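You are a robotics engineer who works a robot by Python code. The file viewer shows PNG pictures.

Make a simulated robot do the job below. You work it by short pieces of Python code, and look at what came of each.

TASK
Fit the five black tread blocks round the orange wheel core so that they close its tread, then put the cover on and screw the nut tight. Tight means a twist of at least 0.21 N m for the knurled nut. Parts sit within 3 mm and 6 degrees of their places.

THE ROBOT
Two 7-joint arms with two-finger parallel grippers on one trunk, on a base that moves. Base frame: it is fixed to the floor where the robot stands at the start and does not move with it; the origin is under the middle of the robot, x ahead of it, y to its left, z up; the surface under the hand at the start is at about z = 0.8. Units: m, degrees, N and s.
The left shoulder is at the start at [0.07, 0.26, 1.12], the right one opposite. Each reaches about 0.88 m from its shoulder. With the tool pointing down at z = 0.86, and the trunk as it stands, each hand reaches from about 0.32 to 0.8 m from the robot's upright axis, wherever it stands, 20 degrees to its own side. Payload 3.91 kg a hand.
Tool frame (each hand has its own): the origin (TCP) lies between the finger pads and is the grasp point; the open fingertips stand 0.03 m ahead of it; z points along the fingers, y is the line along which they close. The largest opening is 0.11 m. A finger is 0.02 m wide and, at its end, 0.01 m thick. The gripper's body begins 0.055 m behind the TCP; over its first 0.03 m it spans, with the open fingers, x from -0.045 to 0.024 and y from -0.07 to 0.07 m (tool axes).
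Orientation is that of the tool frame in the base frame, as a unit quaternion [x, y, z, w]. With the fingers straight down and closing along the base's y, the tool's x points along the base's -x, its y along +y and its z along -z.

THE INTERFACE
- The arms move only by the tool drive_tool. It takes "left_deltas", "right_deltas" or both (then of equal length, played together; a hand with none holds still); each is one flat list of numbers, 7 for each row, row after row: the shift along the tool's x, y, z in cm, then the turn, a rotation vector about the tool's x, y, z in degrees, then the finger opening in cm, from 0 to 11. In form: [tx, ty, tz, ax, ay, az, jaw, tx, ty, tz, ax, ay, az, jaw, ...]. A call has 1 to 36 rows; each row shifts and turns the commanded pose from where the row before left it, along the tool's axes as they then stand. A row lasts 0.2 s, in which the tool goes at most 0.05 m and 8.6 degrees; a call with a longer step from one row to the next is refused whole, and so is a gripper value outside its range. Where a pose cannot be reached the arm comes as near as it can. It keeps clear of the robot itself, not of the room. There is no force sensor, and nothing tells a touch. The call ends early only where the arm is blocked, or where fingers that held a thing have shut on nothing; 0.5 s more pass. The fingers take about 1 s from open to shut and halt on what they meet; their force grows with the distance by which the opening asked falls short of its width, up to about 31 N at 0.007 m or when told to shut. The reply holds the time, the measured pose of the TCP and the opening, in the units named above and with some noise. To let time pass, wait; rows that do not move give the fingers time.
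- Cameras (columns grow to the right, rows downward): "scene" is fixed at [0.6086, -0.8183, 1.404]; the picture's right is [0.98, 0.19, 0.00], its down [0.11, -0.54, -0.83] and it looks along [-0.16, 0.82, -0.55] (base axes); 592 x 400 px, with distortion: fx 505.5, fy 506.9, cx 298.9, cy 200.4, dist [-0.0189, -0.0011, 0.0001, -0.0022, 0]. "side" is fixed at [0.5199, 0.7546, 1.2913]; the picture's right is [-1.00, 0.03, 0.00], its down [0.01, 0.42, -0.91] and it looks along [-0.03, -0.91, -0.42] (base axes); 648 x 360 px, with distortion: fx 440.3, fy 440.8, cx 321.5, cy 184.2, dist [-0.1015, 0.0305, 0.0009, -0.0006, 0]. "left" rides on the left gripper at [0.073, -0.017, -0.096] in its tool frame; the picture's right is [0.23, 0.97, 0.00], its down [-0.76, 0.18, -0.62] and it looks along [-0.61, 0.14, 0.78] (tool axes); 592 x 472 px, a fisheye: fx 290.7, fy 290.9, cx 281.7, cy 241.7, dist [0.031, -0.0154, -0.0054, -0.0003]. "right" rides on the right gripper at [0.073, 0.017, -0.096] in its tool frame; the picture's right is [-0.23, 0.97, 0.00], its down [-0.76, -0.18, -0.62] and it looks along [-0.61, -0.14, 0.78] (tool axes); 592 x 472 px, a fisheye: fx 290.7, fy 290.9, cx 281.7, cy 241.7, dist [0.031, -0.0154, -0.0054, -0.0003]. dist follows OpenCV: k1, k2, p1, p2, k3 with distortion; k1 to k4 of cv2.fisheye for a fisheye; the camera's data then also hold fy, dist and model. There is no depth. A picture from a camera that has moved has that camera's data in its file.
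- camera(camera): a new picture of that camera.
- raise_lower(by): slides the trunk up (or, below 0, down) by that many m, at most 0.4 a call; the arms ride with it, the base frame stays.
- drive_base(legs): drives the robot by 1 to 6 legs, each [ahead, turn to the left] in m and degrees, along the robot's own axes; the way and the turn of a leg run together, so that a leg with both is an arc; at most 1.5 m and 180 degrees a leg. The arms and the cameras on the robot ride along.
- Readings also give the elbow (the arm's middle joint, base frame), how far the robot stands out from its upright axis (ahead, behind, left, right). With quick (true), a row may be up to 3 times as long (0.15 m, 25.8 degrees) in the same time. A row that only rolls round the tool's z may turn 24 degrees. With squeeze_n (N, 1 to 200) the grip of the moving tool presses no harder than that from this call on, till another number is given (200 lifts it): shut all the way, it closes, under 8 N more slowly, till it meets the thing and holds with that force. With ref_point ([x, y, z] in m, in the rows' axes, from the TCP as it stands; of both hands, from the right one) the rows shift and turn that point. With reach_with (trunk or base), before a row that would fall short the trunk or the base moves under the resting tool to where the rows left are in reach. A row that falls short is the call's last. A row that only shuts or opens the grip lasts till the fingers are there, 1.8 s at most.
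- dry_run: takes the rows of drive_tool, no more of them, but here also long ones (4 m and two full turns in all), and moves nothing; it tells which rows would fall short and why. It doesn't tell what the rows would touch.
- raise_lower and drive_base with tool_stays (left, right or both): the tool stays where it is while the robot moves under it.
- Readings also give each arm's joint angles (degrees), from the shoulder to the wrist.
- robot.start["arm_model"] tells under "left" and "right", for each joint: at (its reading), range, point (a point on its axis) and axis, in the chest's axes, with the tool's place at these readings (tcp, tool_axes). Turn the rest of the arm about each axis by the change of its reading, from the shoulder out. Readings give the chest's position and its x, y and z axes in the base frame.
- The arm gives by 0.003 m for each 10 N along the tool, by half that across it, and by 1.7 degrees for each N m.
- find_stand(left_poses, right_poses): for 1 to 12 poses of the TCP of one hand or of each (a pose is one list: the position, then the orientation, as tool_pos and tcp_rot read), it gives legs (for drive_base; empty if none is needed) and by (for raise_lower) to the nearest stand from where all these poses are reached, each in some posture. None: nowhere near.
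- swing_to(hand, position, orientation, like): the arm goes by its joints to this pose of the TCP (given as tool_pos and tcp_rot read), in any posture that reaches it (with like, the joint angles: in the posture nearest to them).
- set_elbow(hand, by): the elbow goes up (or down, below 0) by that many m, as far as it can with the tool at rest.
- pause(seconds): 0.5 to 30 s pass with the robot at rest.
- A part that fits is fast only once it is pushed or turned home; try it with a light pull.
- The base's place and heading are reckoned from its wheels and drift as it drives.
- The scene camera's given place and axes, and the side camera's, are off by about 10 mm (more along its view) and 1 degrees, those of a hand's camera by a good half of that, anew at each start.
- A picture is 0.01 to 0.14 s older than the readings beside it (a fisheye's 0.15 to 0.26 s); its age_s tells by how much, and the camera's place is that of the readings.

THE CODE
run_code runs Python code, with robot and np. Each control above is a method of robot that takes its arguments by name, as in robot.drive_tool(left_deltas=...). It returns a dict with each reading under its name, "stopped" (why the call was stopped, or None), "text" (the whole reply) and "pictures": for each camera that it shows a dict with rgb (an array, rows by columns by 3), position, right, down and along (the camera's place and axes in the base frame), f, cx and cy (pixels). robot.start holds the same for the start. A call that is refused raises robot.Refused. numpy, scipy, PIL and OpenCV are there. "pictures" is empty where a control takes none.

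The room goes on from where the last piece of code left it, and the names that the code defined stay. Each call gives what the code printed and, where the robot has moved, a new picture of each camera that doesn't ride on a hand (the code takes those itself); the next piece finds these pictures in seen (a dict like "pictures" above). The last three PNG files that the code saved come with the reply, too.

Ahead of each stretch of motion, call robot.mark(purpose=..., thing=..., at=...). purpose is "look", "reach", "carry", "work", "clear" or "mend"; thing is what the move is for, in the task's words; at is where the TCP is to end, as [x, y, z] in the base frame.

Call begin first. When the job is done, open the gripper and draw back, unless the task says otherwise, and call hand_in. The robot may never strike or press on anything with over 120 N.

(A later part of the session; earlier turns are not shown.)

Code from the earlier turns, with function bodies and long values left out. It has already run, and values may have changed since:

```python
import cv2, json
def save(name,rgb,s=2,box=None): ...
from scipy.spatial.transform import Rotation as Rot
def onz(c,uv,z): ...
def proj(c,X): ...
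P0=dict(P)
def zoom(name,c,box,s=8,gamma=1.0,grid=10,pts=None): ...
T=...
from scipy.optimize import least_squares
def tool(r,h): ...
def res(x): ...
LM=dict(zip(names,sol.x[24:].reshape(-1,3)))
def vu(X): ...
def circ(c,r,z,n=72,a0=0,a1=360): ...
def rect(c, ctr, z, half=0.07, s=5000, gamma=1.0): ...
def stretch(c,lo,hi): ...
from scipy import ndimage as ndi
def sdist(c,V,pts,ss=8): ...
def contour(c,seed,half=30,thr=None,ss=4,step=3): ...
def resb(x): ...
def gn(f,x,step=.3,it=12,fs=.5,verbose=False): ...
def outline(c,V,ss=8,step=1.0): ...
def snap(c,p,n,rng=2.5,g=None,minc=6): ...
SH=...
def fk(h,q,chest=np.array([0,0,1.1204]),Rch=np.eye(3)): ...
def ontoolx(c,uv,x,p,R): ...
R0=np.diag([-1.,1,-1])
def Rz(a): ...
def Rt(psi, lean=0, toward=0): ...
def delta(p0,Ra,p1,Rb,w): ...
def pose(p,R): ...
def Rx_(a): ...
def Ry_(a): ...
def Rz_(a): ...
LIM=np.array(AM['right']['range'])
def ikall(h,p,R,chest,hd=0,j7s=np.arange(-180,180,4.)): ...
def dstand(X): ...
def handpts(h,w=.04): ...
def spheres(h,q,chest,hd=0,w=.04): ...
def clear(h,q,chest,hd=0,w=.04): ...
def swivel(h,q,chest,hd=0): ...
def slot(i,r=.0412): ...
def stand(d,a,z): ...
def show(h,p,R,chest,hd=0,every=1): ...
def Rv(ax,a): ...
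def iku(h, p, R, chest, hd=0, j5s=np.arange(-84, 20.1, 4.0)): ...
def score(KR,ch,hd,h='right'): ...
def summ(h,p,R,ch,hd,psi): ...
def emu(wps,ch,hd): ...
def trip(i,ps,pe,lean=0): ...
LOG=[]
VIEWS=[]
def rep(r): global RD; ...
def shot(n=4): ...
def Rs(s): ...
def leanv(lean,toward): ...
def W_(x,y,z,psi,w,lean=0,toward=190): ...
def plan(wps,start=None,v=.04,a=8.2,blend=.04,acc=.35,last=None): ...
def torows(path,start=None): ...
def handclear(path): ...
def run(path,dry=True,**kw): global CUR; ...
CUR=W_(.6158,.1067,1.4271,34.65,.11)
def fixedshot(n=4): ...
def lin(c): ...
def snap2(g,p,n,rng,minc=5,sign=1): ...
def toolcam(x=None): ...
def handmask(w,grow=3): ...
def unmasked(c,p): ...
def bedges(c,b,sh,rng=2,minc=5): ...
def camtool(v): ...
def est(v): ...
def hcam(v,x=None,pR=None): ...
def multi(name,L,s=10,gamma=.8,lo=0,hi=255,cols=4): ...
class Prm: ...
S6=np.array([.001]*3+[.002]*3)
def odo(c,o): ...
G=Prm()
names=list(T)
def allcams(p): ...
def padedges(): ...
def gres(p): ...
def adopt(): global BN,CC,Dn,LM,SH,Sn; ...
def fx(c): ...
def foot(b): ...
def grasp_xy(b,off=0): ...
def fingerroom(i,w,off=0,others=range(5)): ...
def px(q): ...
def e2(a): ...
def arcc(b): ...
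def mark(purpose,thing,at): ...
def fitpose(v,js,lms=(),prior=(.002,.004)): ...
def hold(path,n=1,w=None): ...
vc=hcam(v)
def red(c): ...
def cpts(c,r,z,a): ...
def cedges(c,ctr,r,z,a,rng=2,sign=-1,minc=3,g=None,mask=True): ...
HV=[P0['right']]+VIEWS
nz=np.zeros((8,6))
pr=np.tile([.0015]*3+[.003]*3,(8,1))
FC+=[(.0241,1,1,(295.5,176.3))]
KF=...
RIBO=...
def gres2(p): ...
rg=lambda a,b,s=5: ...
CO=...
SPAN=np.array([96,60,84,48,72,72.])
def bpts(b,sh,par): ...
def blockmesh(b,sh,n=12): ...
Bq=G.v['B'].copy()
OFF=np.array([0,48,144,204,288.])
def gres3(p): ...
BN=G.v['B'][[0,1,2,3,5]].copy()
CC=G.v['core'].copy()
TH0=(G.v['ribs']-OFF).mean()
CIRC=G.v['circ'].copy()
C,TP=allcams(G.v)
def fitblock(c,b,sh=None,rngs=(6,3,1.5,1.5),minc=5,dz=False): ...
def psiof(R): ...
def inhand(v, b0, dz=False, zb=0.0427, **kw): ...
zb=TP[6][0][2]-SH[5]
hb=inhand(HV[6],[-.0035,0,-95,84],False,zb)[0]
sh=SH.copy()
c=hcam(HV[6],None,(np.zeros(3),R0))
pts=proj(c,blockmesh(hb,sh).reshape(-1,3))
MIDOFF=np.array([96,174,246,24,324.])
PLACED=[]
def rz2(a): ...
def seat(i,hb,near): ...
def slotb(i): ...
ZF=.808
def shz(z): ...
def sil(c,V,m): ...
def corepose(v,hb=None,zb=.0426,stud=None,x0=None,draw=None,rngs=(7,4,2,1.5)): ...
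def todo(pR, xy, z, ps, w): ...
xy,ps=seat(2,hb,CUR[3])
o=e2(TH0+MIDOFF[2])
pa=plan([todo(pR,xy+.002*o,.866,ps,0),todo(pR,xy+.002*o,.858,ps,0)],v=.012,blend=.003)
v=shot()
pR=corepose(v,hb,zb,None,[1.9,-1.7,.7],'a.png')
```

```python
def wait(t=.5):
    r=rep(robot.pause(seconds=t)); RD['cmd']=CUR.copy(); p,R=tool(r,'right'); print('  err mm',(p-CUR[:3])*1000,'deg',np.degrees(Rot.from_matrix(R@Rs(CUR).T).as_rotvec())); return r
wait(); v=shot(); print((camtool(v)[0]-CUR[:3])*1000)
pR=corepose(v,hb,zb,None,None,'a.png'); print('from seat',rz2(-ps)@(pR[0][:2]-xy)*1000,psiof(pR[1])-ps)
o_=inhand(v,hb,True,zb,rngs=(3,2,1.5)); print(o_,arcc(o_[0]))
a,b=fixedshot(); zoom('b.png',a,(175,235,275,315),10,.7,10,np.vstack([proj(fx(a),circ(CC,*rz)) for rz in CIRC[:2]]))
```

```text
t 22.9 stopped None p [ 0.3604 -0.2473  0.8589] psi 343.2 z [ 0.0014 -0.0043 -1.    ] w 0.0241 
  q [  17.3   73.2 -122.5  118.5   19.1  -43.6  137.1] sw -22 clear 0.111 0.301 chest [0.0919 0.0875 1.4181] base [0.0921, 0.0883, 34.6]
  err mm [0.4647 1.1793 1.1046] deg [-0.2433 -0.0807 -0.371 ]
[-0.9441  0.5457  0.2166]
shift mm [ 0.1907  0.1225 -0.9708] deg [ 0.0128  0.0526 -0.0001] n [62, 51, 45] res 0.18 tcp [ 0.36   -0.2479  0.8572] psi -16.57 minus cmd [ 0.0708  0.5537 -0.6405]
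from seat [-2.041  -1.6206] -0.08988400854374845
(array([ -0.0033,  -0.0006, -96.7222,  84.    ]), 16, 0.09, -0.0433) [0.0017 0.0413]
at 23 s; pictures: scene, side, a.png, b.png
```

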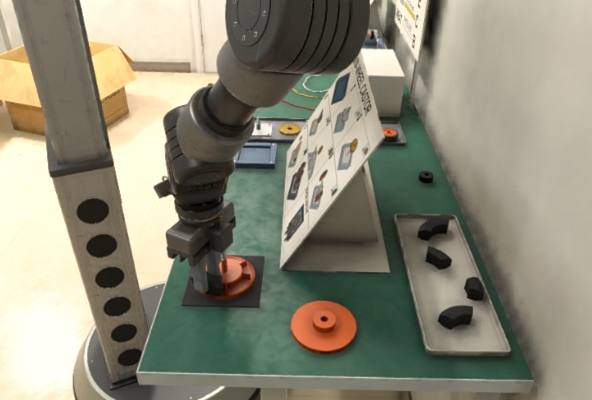

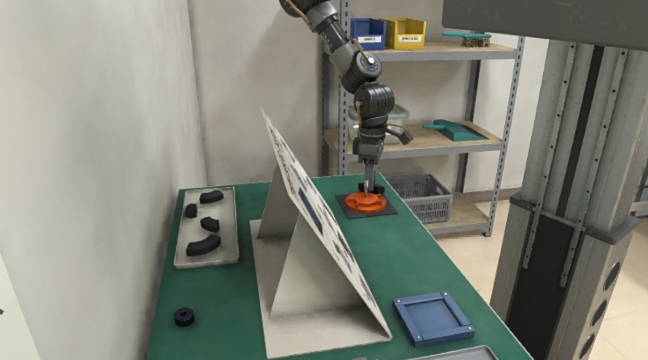

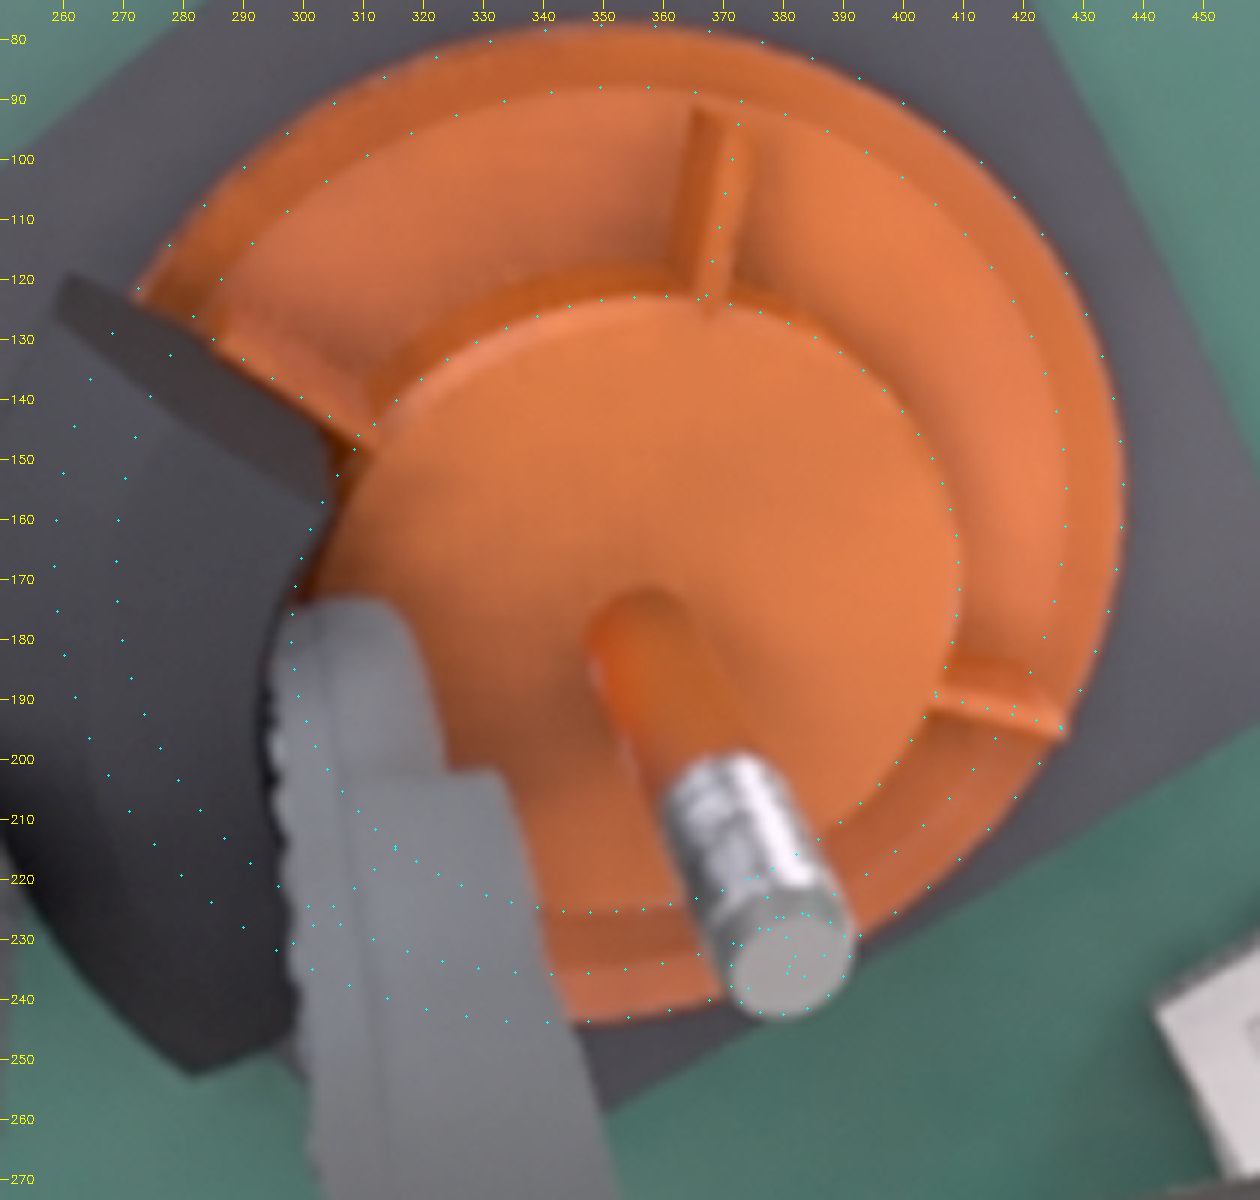

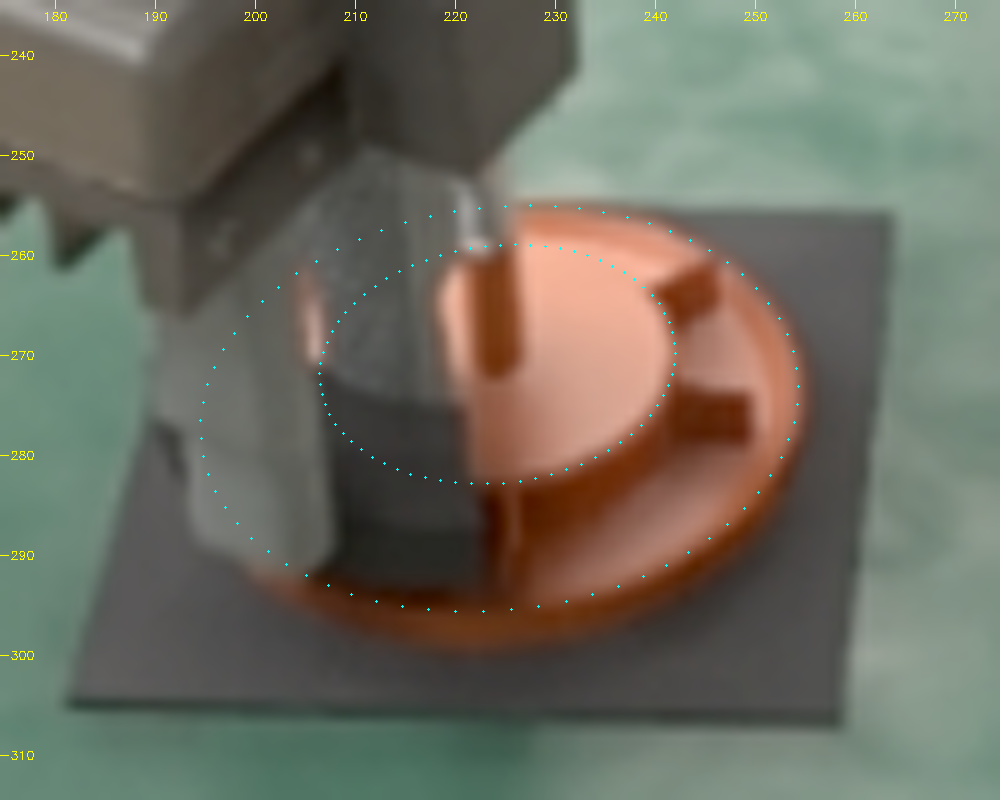

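```python
pa=plan([todo(pR,xy+.0012*o,.8545,ps,0),todo(pR,xy+.0002*o,.8517,ps,0)],v=.012,blend=.002)
r=run(hold(pa,3)); v=shot(); pR=corepose(v,hb,zb,None,None,'a.png'); print('from seat',rz2(-ps)@(pR[0][:2]-xy)*1000,psiof(pR[1])-ps)
a,b=fixedshot(); zoom('b.png',a,(175,235,275,315),10,.7,10,np.vstack([proj(fx(a),circ(CC,*rz)) for rz in CIRC[:2]])); zoom('c.png',b,(335,165,405,225),14,.7,10)
```

```text
rows 5 hand clear [0.1146 0.4363]
t 24.0 stopped None p [ 0.3633 -0.2472  0.8534] psi 343.2 z [ 0.0017 -0.0023 -1.    ] w 0.0241 
  q [  17.5   72.6 -122.2  117.5   18.2  -43.1  138. ] sw -22 clear 0.108 0.300 chest [0.0918 0.0876 1.4181] base [0.0921, 0.0883, 34.6]
  err mm [1.0231 0.4897 1.0595] deg [-0.1297 -0.0972 -0.4609]
shift mm [-0.3028  0.4426 -0.9764] deg [0.0315 0.0551 0.0001] n [61, 50, 46] res 0.17 tcp [ 0.362  -0.247   0.8519] psi -16.51 minus cmd [-0.2572  0.66   -0.4748]
from seat [-0.3643 -0.1902] -0.022517358543694854
at 24 s; pictures: scene, side, a.png, b.png, c.png
```

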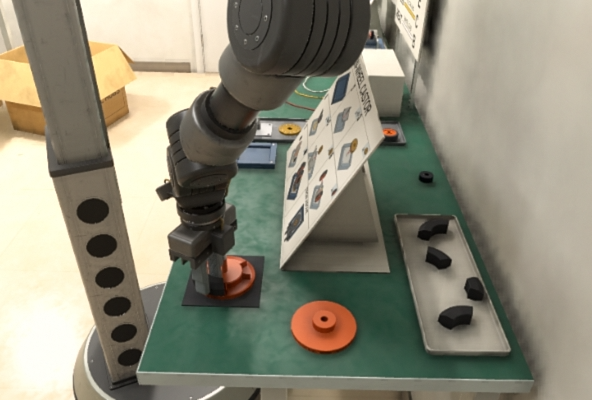

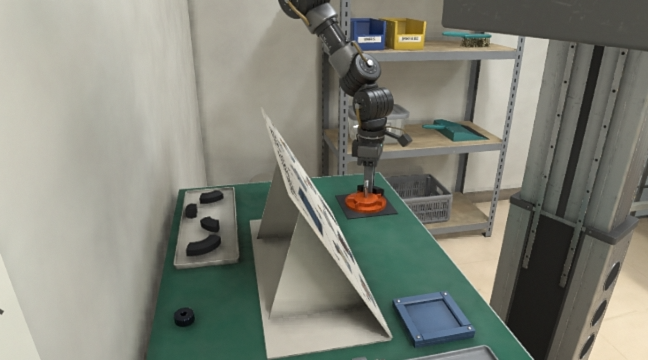

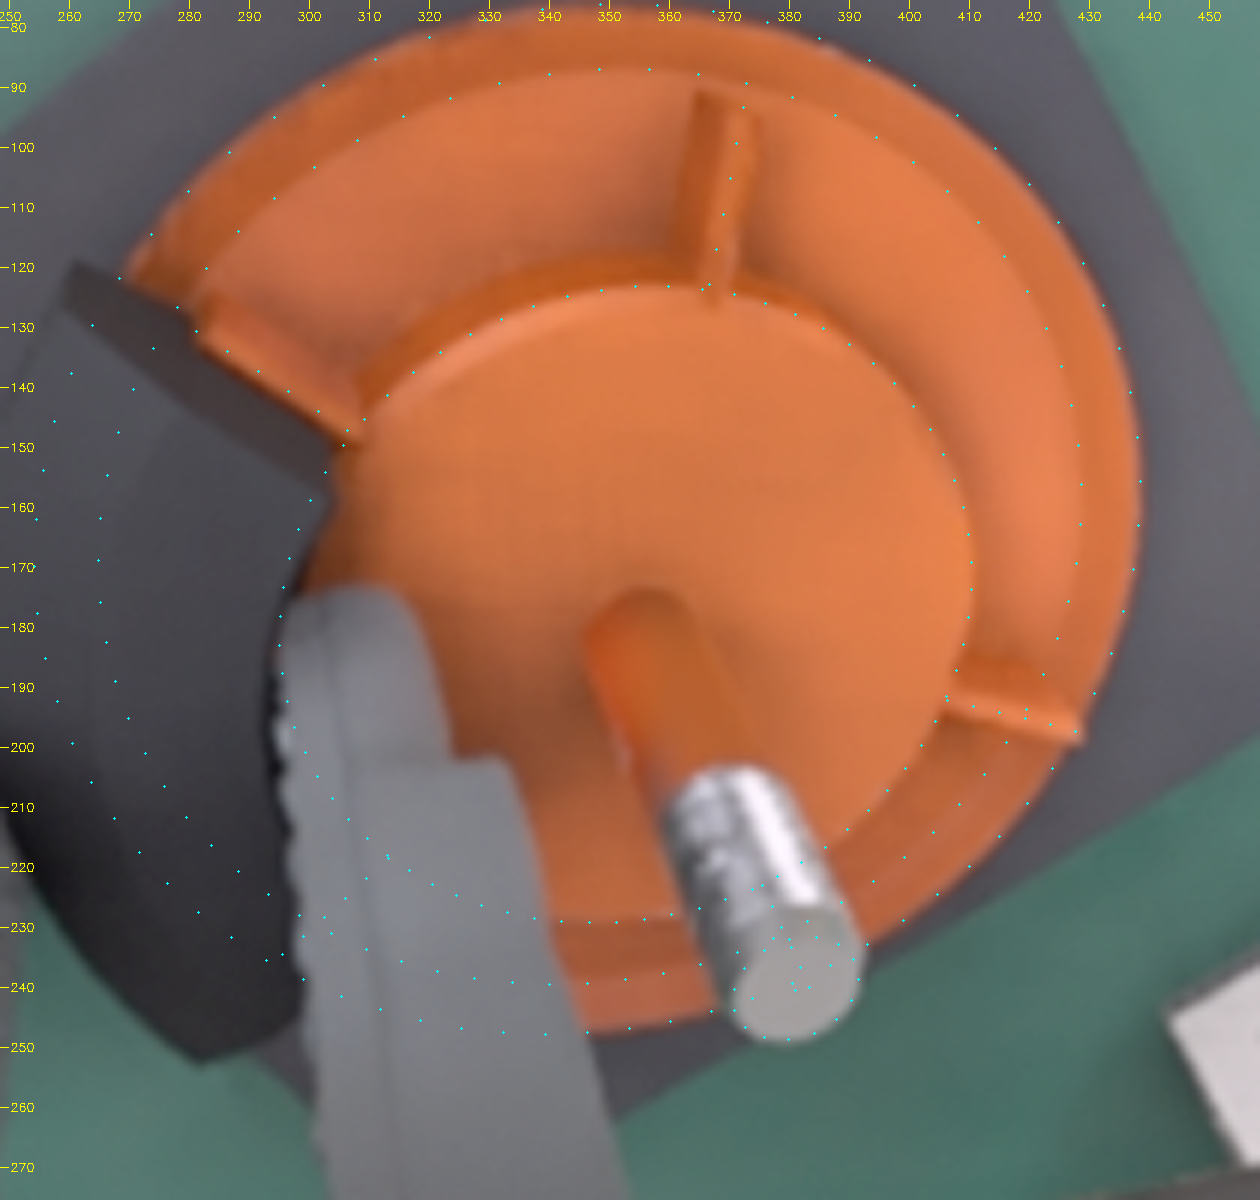

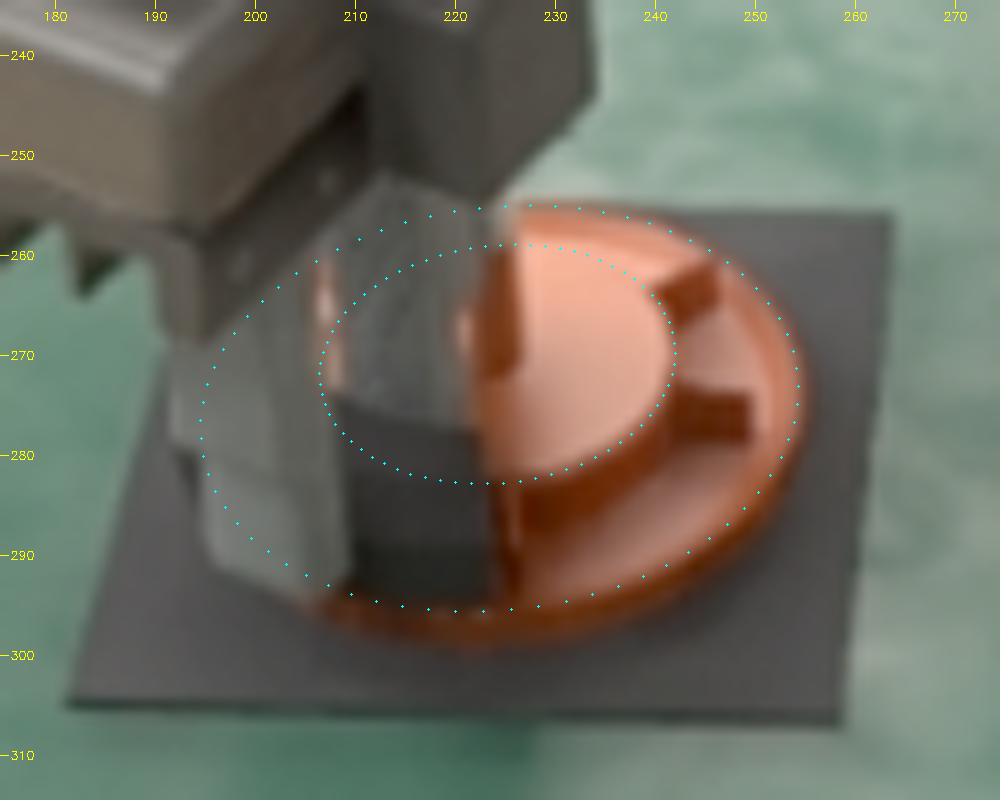

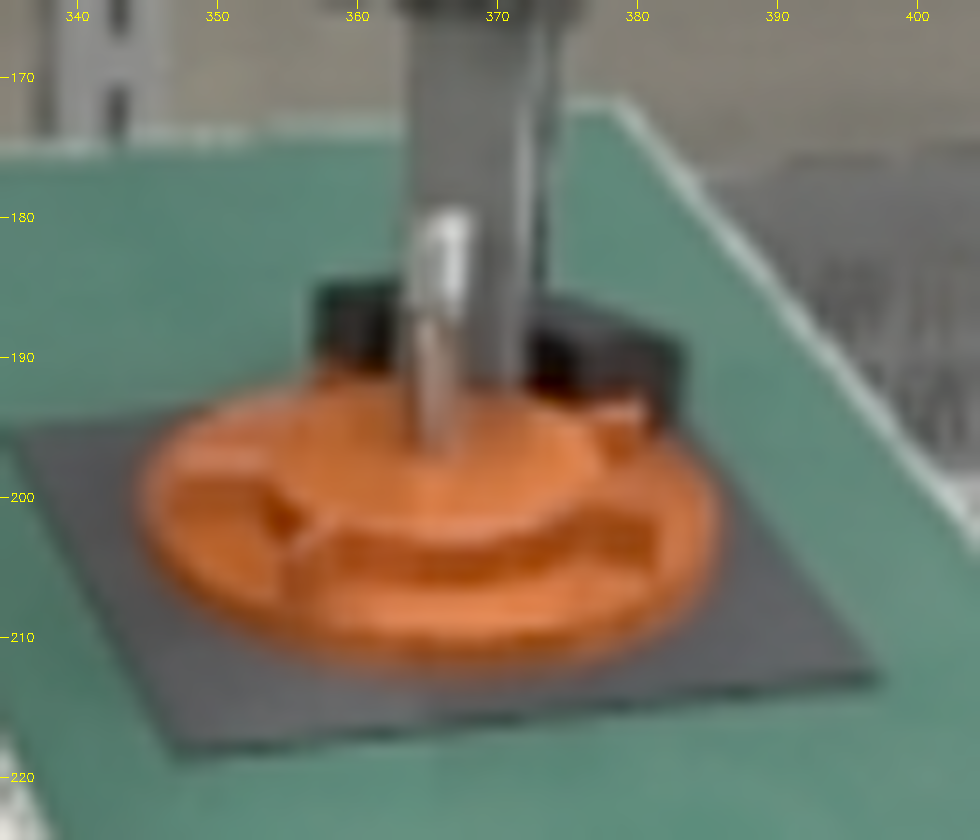

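```python
mark('clear','black tread block',[*CUR[:2],.90])
vb=v
r=run(hold([CUR],1,.034)[1:]); v=shot()
multi('a.png',[(vb,(230,110,320,260),None),(v,(230,110,320,260),None)],8,.6,0,200)
CH=np.array([.092,.088,1.419]); HD=34.6
def sim(q,path,start=None,wt=np.ones(7),k0=0,sub=3):
    q=np.array(q,float); s0=CUR if start is None else start; out=[]
    for s in path:
        for f in list(np.linspace(0,1,sub+1)[1:])+[1]:
            t=s0+(s-s0)*f; p,R,pts,ax=fk('right',q,CH,Rz(HD)); J=np.vstack([np.cross(ax,p-pts).T,ax.T*.2])/wt
            e=np.r_[t[:3]-p,.2*Rot.from_matrix(Rs(t)@R.T).as_rotvec()]; free=np.ones(7)
            for _ in range(3):
                Jf=J*free; dq=np.degrees(Jf.T@np.linalg.solve(Jf@Jf.T+1e-5*np.eye(6),e))/wt; bad=(q+dq<LIM[:,0])|(q+dq>LIM[:,1])
                if not bad.any(): break
                free[bad]=0
            q=np.clip(q+dq,LIM[:,0],LIM[:,1])
        out.append(q.copy()); s0=s
    return np.array(out)
s0=W_(.6158,.1067,1.4271,34.65,.11)
print(sim(LOG[1]['right_joint angles'],plan([LOG[2]['cmd']],s0),s0)[-1].round(1),LOG[2]['right_joint angles'])
for i in(2,3): s0=LOG[i]['cmd']; print(sim(LOG[i]['right_joint angles'],plan([LOG[i+1]['cmd']],s0),s0)[-1].round(1),LOG[i+1]['right_joint angles'])
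s0=LOG[5]['cmd']; print(sim(LOG[5]['right_joint angles'],plan([W_(*s0[:2],.892,s0[3]-2,0),W_(.63,-.27,.892,45,0),W_(.42,-.285,.888,-9.35,0),LOG[6]['cmd']],s0,blend=.05),s0)[-1].round(1),LOG[6]['right_joint angles'])
```

```text
rows 1 hand clear [0.1041 0.4363]
t 24.6 stopped None p [ 0.3618 -0.2454  0.8527] psi 343.2 z [-0.0003 -0.002  -1.    ] w 0.0341 
  q [  17.6   72.5 -122.1  117.5   18.   -43.3  138.2] sw -22 clear 0.102 0.299 chest [0.0918 0.0883 1.4181] base [0.0921, 0.0883, 34.6]
  err mm [-0.4769  2.2897  0.3595] deg [-0.1135  0.0163 -0.4609]
[ 101.8   74.4 -145.5   81.   -46.6    9.4  105.3] [91.4, 77.4, -127.5, 80.0, -54.2, 6.2, 101.1]
[  67.    64.6 -128.9   62.6  -30.6   14.1  106.9] [62.4, 65.4, -119.6, 61.4, -35.3, 12.5, 102.8]
[  68.6   62.7 -128.5   74.2  -31.9    3.7   69.6] [66.9, 63.3, -124.4, 74.0, -34.2, 2.9, 68.1]
[  29.1   72.8 -137.4  120.8   23.3  -43.9  138.4] [18.4, 75.2, -122.6, 121.2, 18.6, -44.2, 137.1]
at 25 s; pictures: scene, side, a.png
```

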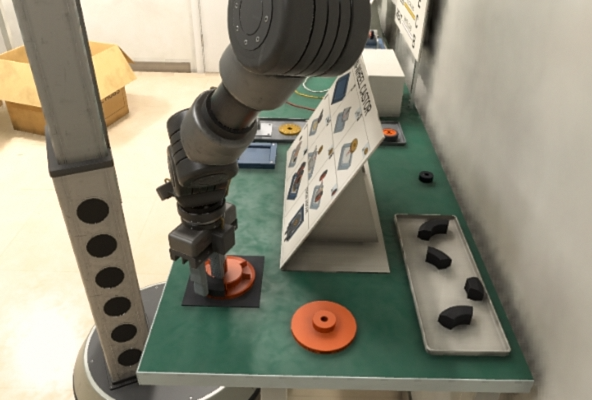

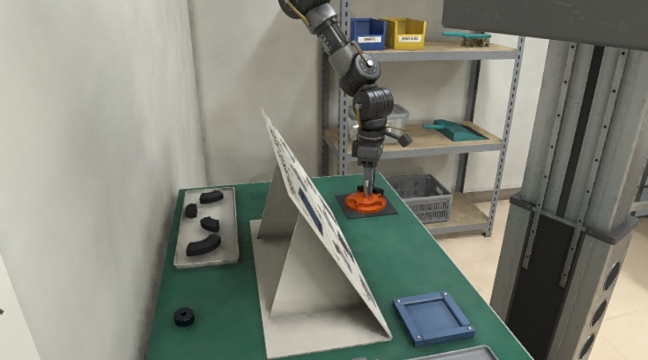

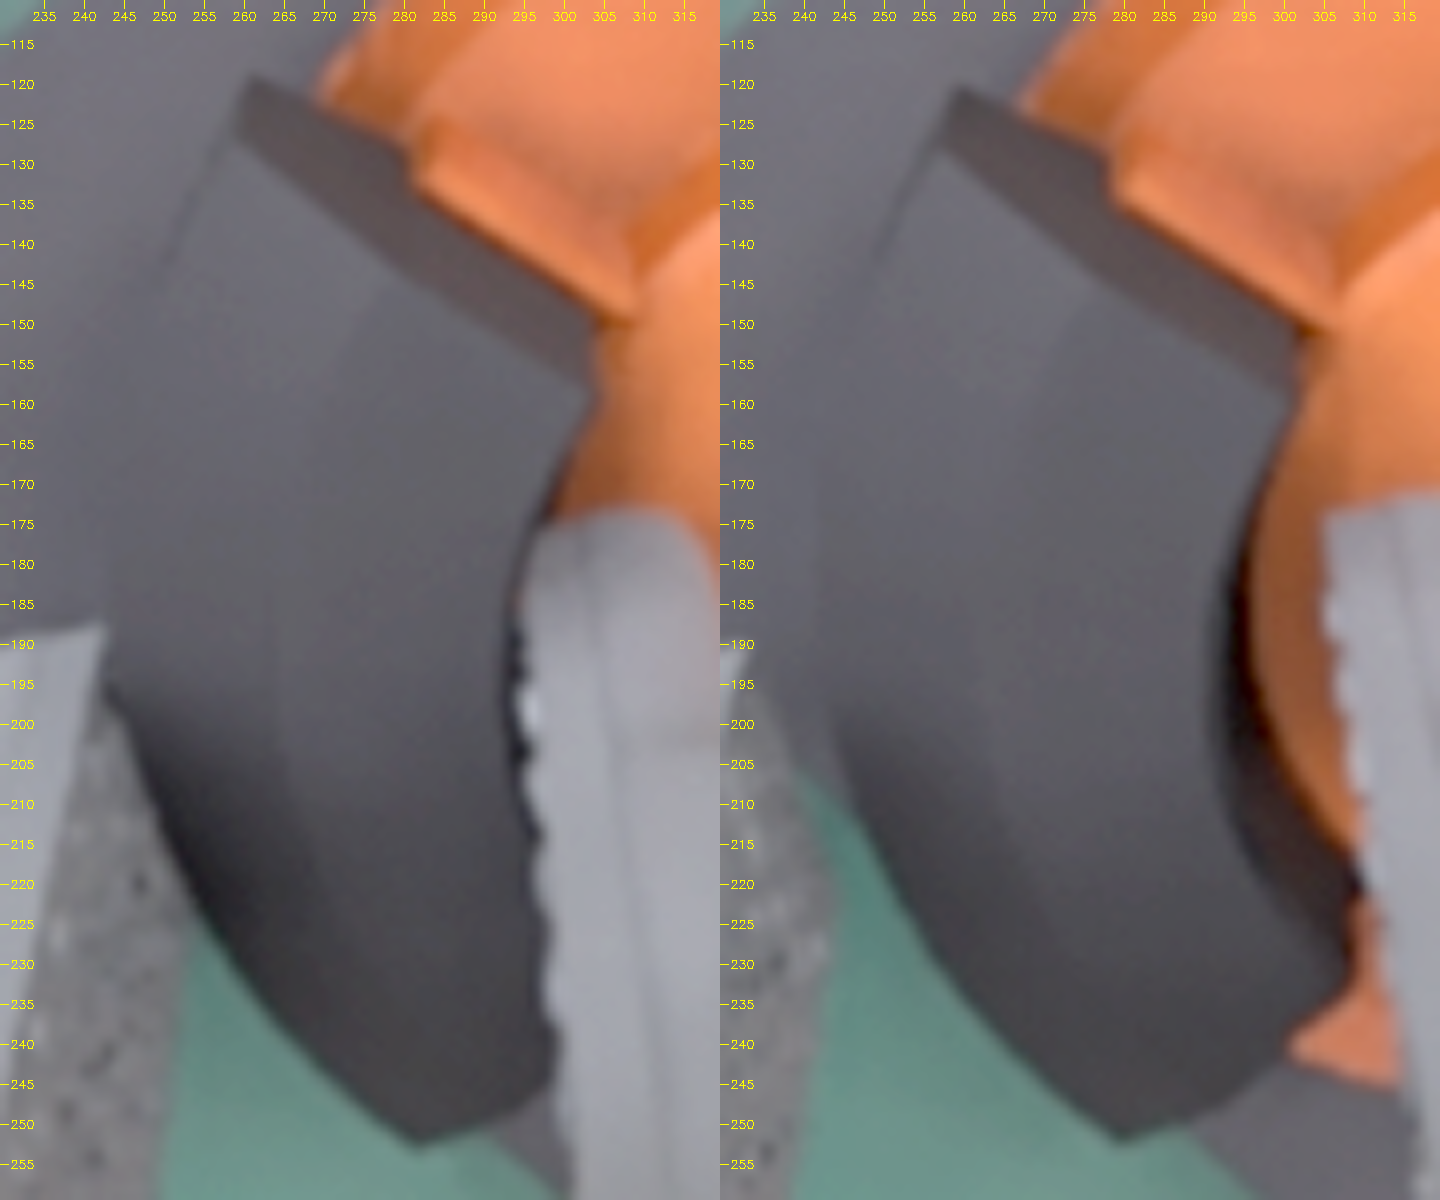

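```python
PLACED=[2]; ZF=.809
pR=corepose(v,None,zb,None,None,'a.png'); print('from seat',rz2(-ps)@(pR[0][:2]-xy)*1000,psiof(pR[1])-ps)
for vv in VIEWS[-4:]:
    rd=vv['rd']; c0=rd['cmd'][:3]; print((np.array(rd['right_tool_pos'])-c0)*1000,(camtool(vv)[0]-c0)*1000,(fk('right',rd['right_joint angles'],CH,Rz(HD))[0]-c0)*1000,rd['right_tcp_rot'],psiof(camtool(vv)[1]).round(2),rd['cmd'][3].round(2))
a,b=fixedshot(); zoom('b.png',a,(175,235,275,315),10,.7,10,np.vstack([proj(fx(a),circ(CC,*rz)) for rz in CIRC[:2]]))
for i in(0,1,3,4): print(i,fitblock(fx(a),BN[i],rngs=(2,1.5,1.2)),BN[i])
def check(path,q=None):
    Q=sim(RD['right_joint angles'] if q is None else q,path,wt=np.array([1,1,2.2,1,1,1,1])); c=np.array([clear('right',q,CH,HD,s[6]) for q,s in zip(Q,path)])
    print('predicted: rows',len(path),'min clear',c.min(0),'at',c.argmin(0),'end q',Q[-1].round(),'sw',[int(swivel('right',q,CH,HD)) for q in Q[::3]]); return Q
s0=LOG[5]['cmd']; print(sim(LOG[5]['right_joint angles'],plan([W_(*s0[:2],.892,s0[3]-2,0),W_(.63,-.27,.892,45,0),W_(.42,-.285,.888,-9.35,0),LOG[6]['cmd']],s0,blend=.05),s0,np.array([1,1,2.2,1,1,1,1]))[-1].round(1),LOG[6]['right_joint angles'])
RT=.0411
def gxy(b): return arcc(b)+RT*e2(b[2])
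pa=plan([W_(*CUR[:2],.885,CUR[3],.034),W_(.43,-.275,.888,-15,.038),W_(.66,-.27,.888,0,.038),W_(.745,-.17,.885,-25,.038),W_(*gxy(BN[1]),.868,BN[1,2]-90,.038)],blend=.04); Q=check(pa); print(handclear(pa))
```

```text
shift mm [ 0.0309  0.9287 -1.0452] deg [0.0306 0.0605 0.0001] n [61, 43, 45] res 0.18 tcp [ 0.3621 -0.2456  0.8514] psi -16.51 minus cmd [-0.1784  2.0775 -0.9727]
from seat [-0.691   1.1914] -0.022785189731393984
[0.4647 1.1793 1.1046] [-0.9622  0.495   0.285 ] [1.0221 0.5849 1.0922] [0.146, 0.989, -0.002, 0.001] -16.68 -16.42
[0.4647 1.1793 1.1046] [-0.9441  0.5457  0.2166] [0.6983 0.3949 1.0929] [0.146, 0.989, -0.002, 0.001] -16.65 -16.42
[1.0231 0.4897 1.0595] [-0.8405  0.38    0.9468] [0.0195 1.0787 1.1893] [0.146, 0.989, -0.001, 0.001] -16.56 -16.33
[-0.4769  2.2897  0.3595] [-0.3603  2.3054 -0.0695] [0.7297 2.0653 0.7595] [0.146, 0.989, -0.001, 0.0] -16.57 -16.33
0 (array([  0.7244,  -0.0027, 129.242 ,  96.0004]), 48, 0.06, 0.8029) [  0.7242  -0.0029 129.0831  96.0004]
1 (array([ 0.7318, -0.0917, 53.0914, 60.0001]), 56, 0.1, 0.8029) [ 0.7317 -0.0918 53.3735 60.0001]
3 (array([ 0.7902, -0.1615,  8.1454, 48.0001]), 51, 0.05, 0.8029) [ 0.7901 -0.1612  8.3592 48.0001]
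4 (array([  0.7544,  -0.2273, 118.658 ,  71.9999]), 52, 0.05, 0.8029) [  0.7544  -0.2271 117.9745  71.9999]
[  22.6   74.5 -128.5  120.8   20.5  -43.8  137.4] [18.4, 75.2, -122.6, 121.2, 18.6, -44.2, 137.1]
predicted: rows 16 min clear [0.0389 0.041 ] at [11 15] end q [ 46.  58. -79.  75. -57. -14. 171.] sw [-21, 1, 22, 33, 40, 62]
[0.0389 0.0458]
at 25 s; pictures: a.png, b.png
```

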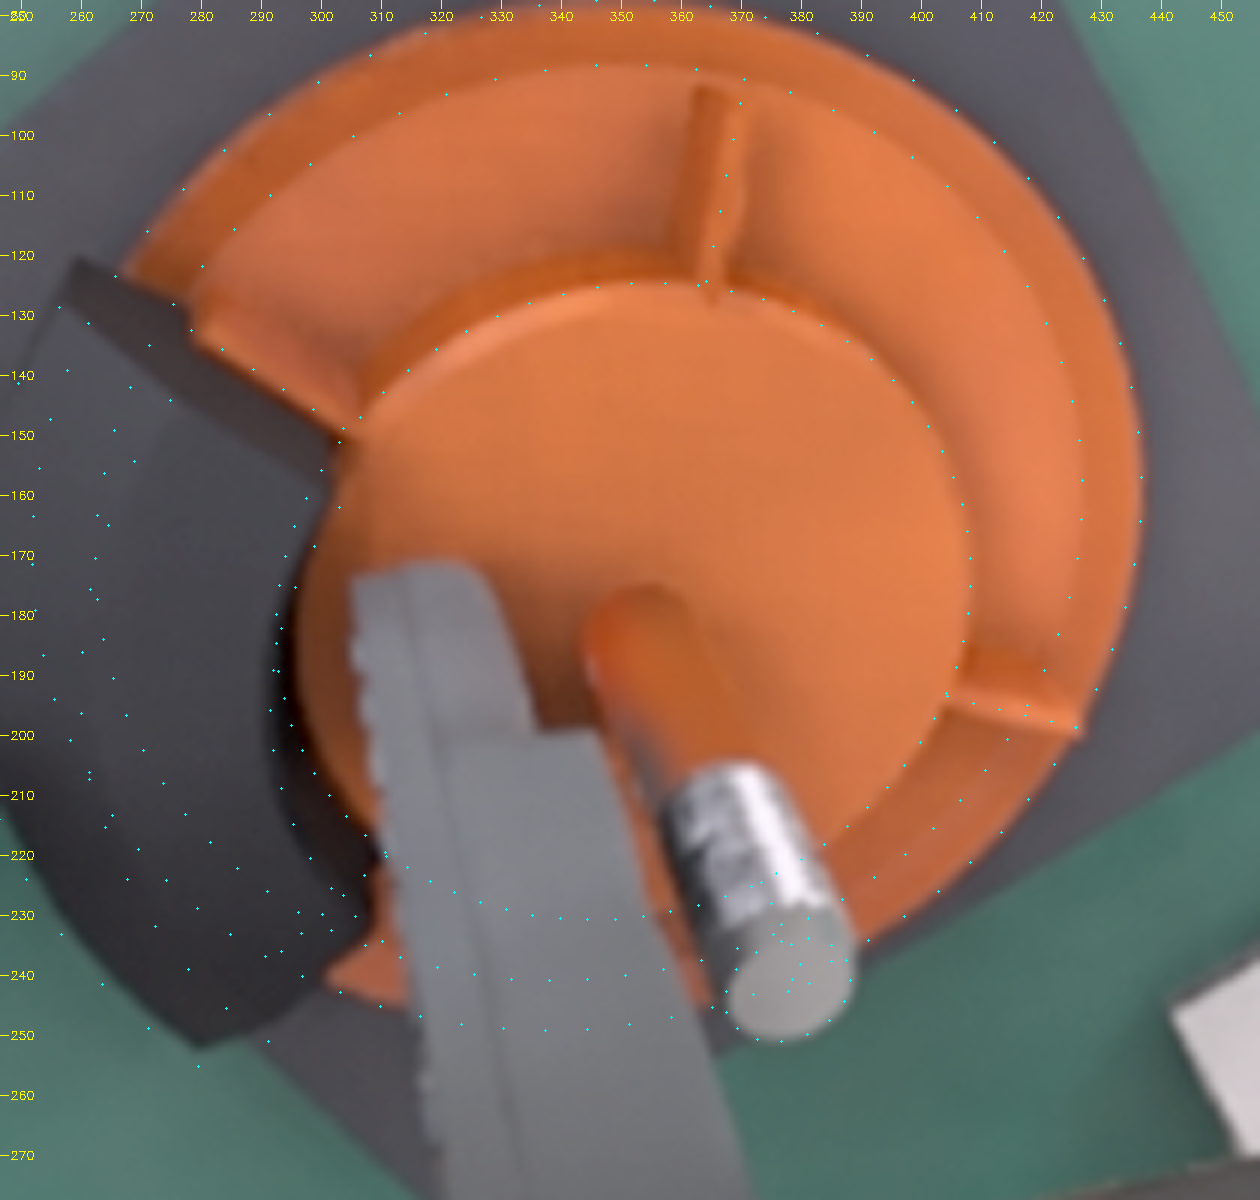

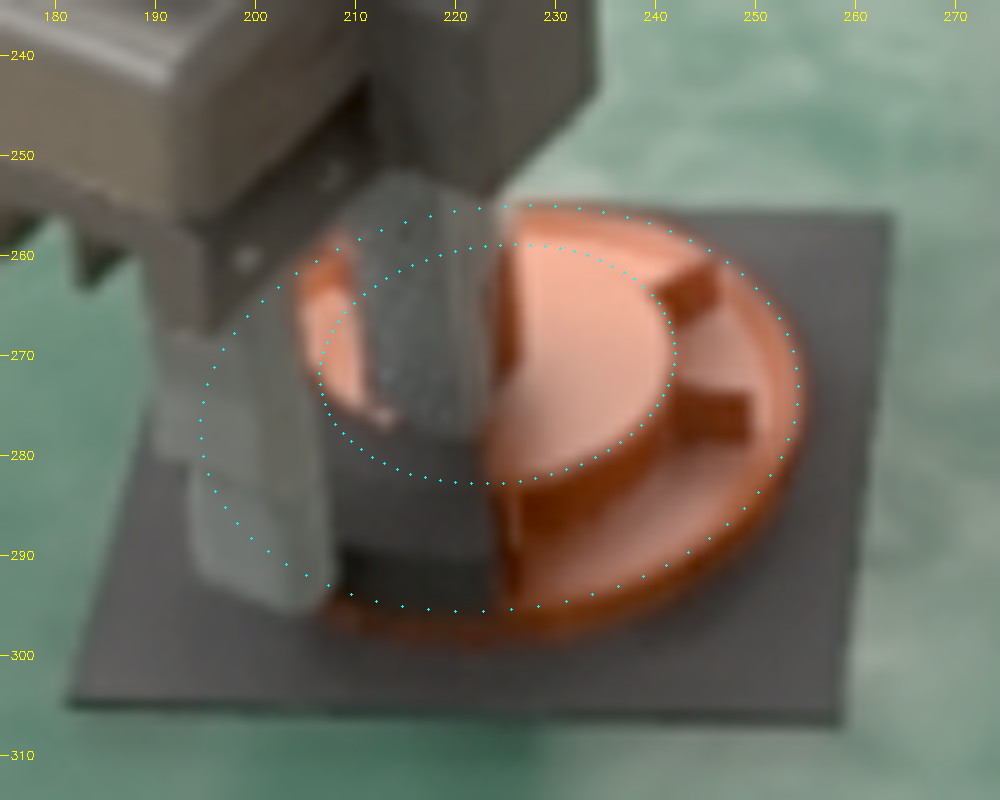

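```python
TOFF=np.array([-.0006,.0008,-.0007])   # true minus commanded at the tray
COFF=np.array([-.0002,.0021,-.0010])   # the same at the core
ZG=SH[5]+.0426
g=gxy(BN[1])-TOFF[:2]
pa=plan([W_(*CUR[:2],.894,CUR[3],.034),W_(.43,-.28,.894,-16,.038),W_(.68,-.285,.89,-20,.038),W_(.752,-.18,.885,-28,.038),W_(*g,.868,BN[1,2]-90,.038)],blend=.05); Q=check(pa)
mark('reach','black tread block',[*g,ZG])
r=run(hold(pa,3))
def attray(i):
    global v,vc,a,b
    v=shot(); vc=hcam(v,None,(CUR[:3],est(v)[1])); a,b=fixedshot(2); save('a.png',v['rgb'],2)
    o=fitblock(vc,BN[i]-[*TOFF[:2],0,0],shz(SH[5]-TOFF[2]),rngs=(6,3,2,1.5)); o2=fitblock(vc,o[0],shz(SH[5]-TOFF[2]),rngs=(3,2,1.5),dz=True)
    print('in command frame',o,gxy(o[0])-CUR[:2]); print('  free z',o2,gxy(o2[0])-CUR[:2]); return o,o2
o1,o2=attray(1)
```

```text
predicted: rows 16 min clear [0.0508 0.0408] at [10 15] end q [ 46.  58. -80.  74. -56. -13. 172.] sw [-21, 1, 22, 32, 39, 61]
rows 19 hand clear [0.0508 0.0439]
t 28.5 stopped None p [ 0.7318 -0.0933  0.8687] psi 323.4 z [-0.0006 -0.0019 -1.    ] w 0.0373 
  q [ 47.8  58.  -83.2  74.6 -55.4 -12.5 172.4] sw 60 clear 0.075 0.040 chest [0.0919 0.0882 1.4181] base [0.0921, 0.0883, 34.6]
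  err mm [0.19   0.2191 0.7   ] deg [-0.1087  0.036   0.0464]
in command frame (array([ 0.7328, -0.0926, 53.4058, 60.0001]), 51, 0.1, 0.8036) [ 0.0006 -0.    ]
  free z (array([ 0.7328, -0.0926, 53.406 , 60.0001]), 51, 0.1, 0.8036) [0.0005 0.    ]
at 29 s; pictures: scene, side, a.png
```

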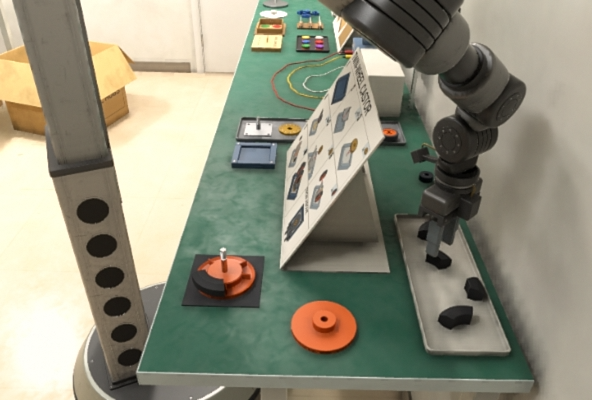

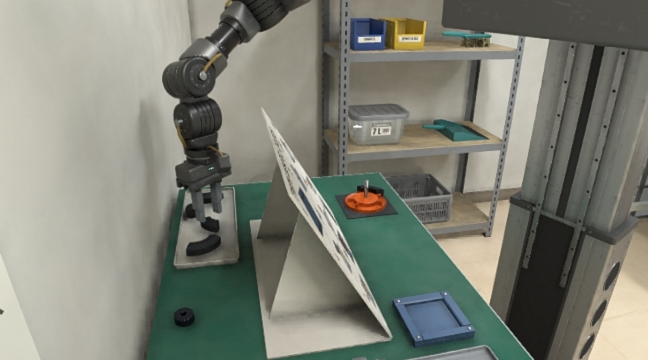

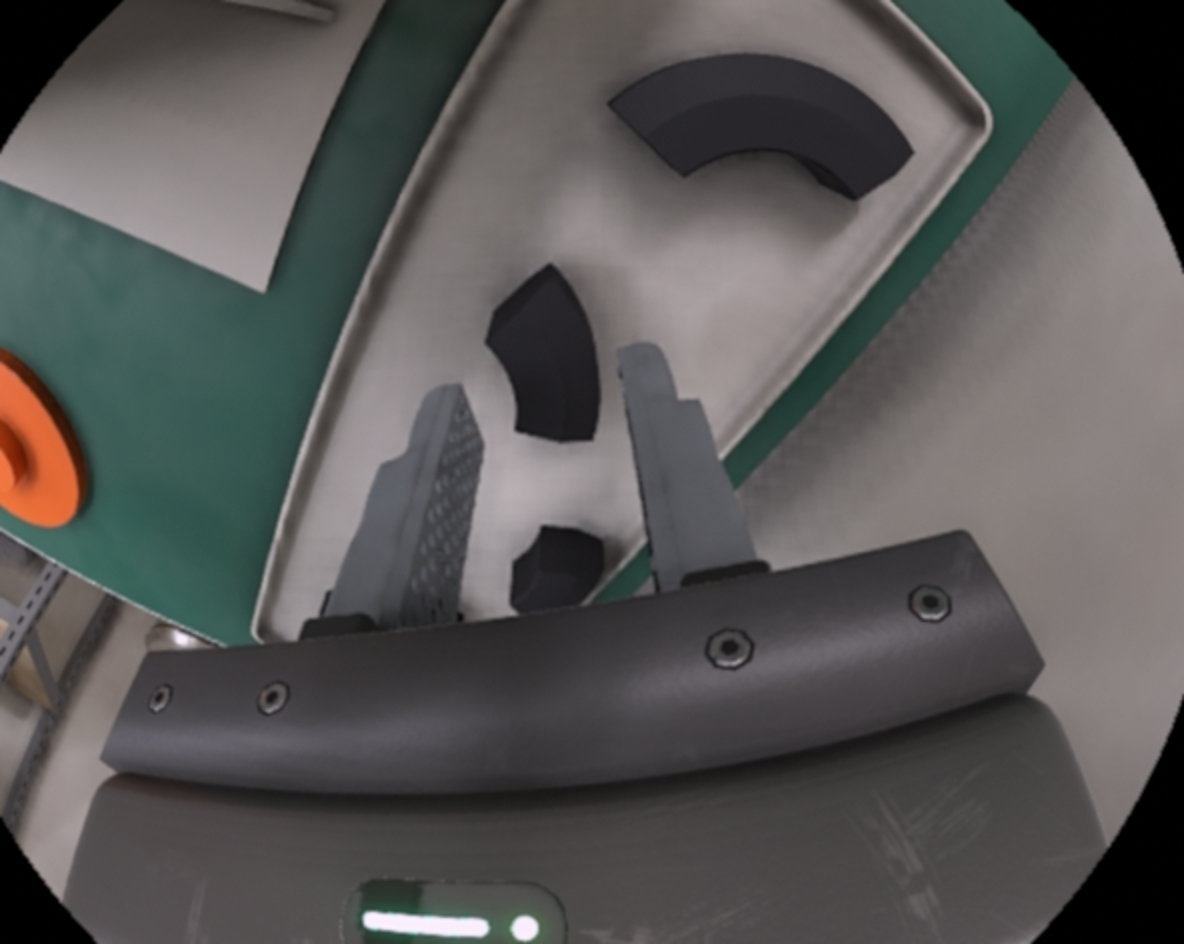

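```python
a,b=fixedshot(4)
pts=lambda c:proj(fx(c),np.vstack([blockmesh(slotb(j),shz(ZF))[:,2:].reshape(-1,3) for j in PLACED]))
multi('b.png',[(a,(185,245,265,305),pts(a)),(b,(325,170,405,230),pts(b))],10,.6,0,255,1)
def grip(o,w=None):
    global v,hb,zb
    bb=o[0]; ps=CUR[3]+(bb[2]-90-CUR[3]+90)%180-90
    r=run(hold(plan([W_(*gxy(bb),o[3]+.0426,ps,CUR[6])],v=.02),1,0.0)); v=shot()
    s=90 if abs((bb[2]-ps-90+180)%360-180)<90 else -90; zb=.0426
    o=inhand(v,[0,.001*np.sign(s),s,bb[3]],False,zb); print(o,arcc(o[0])); hb=o[0]; o=inhand(v,hb,True,zb); print(o,arcc(o[0]))
    zoom('a.png',v,(200,90,350,280),6,.6,10,proj(hcam(v,None,(np.zeros(3),R0)),blockmesh(hb,shz(-zb)).reshape(-1,3)))
grip(o1)
xy,ps=seat(1,hb,86); o=e2(TH0+MIDOFF[1]); print(xy,ps)
pa=plan([W_(*CUR[:2],.892,CUR[3]+2,0),W_(.745,-.19,.895,-15,0),W_(.67,-.285,.895,10,0),W_(.40,-.30,.895,65,0),W_(.315,-.265,.893,82,0),W_(*(xy+.003*o-COFF[:2]),.882,ps,0)],blend=.05); Q=check(pa)
def studclear(path,hb=None,zb=.0426):
    o=[]
    for s in path:
        X=[(x,sg*(max(s[6],.024)/2+y),z) for x in(-.01,0,.01) for sg in(-1,1) for y,z in((0,.03),(.009,.03),(.009,.015),(.016,.002))]; X=np.array(X)@Rs(s).T
        if hb is not None: X=np.vstack([X,blockmesh(hb,shz(-zb)).reshape(-1,3)@(Rs(s)@R0).T])
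        X=X+s[:3]+COFF; d=np.linalg.norm(X[:,:2]-CC,axis=1)
        o.append(np.hypot(np.maximum(0,d-.005),np.maximum(0,X[:,2]-.867)).min())
    return np.round(min(o),4)
print(studclear(pa,hb))
pb=plan([W_(*CUR[:2],.892,CUR[3]+2,0),W_(.745,-.19,.90,-15,0),W_(.67,-.285,.905,10,0),W_(.42,-.25,.922,68,0),W_(*(xy+.008*o+[0,-.008]),.922,ps,0),W_(*(xy+.003*o-COFF[:2]),.882,ps,0)],blend=.05); Q=check(pb); print(studclear(pb,hb))
```

```text
rows 4 hand clear [0.0746 0.0448]
t 30.0 stopped None p [ 0.7334 -0.094   0.845 ] psi 323.4 z [-0.0006 -0.0019 -1.    ] w 0.0245 
  q [ 44.2  55.3 -79.6  69.1 -54.4 -12.7 168.3] sw 61 clear 0.074 0.042 chest [0.0893 0.0871 1.4186] base [0.0921, 0.0883, 34.6]
  err mm [ 1.2342 -0.4629 -1.2   ] deg [-0.1087  0.036   0.014 ]
(array([-0.0006,  0.0006, 90.2443, 60.0001]), 24, 0.13, -0.0426) [-0.0005 -0.0416]
(array([-0.001 ,  0.0009, 90.8145, 60.0001]), 24, 0.09, -0.0419) [-0.0004 -0.0414]
[ 0.3328 -0.204 ] 85.62888905968833
predicted: rows 19 min clear [0.0446 0.0405] at [4 1] end q [-10.  72. -90. 127.  18. -54.  24.] sw [61, 55, 41, 25, 2, -22, -18]
0.0167
predicted: rows 19 min clear [0.0422 0.0405] at [4 1] end q [-11.  72. -90. 127.  18. -54.  24.] sw [61, 55, 42, 30, 15, -7, -18]
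0.0114
at 30 s; pictures: scene, side, b.png, a.png
```

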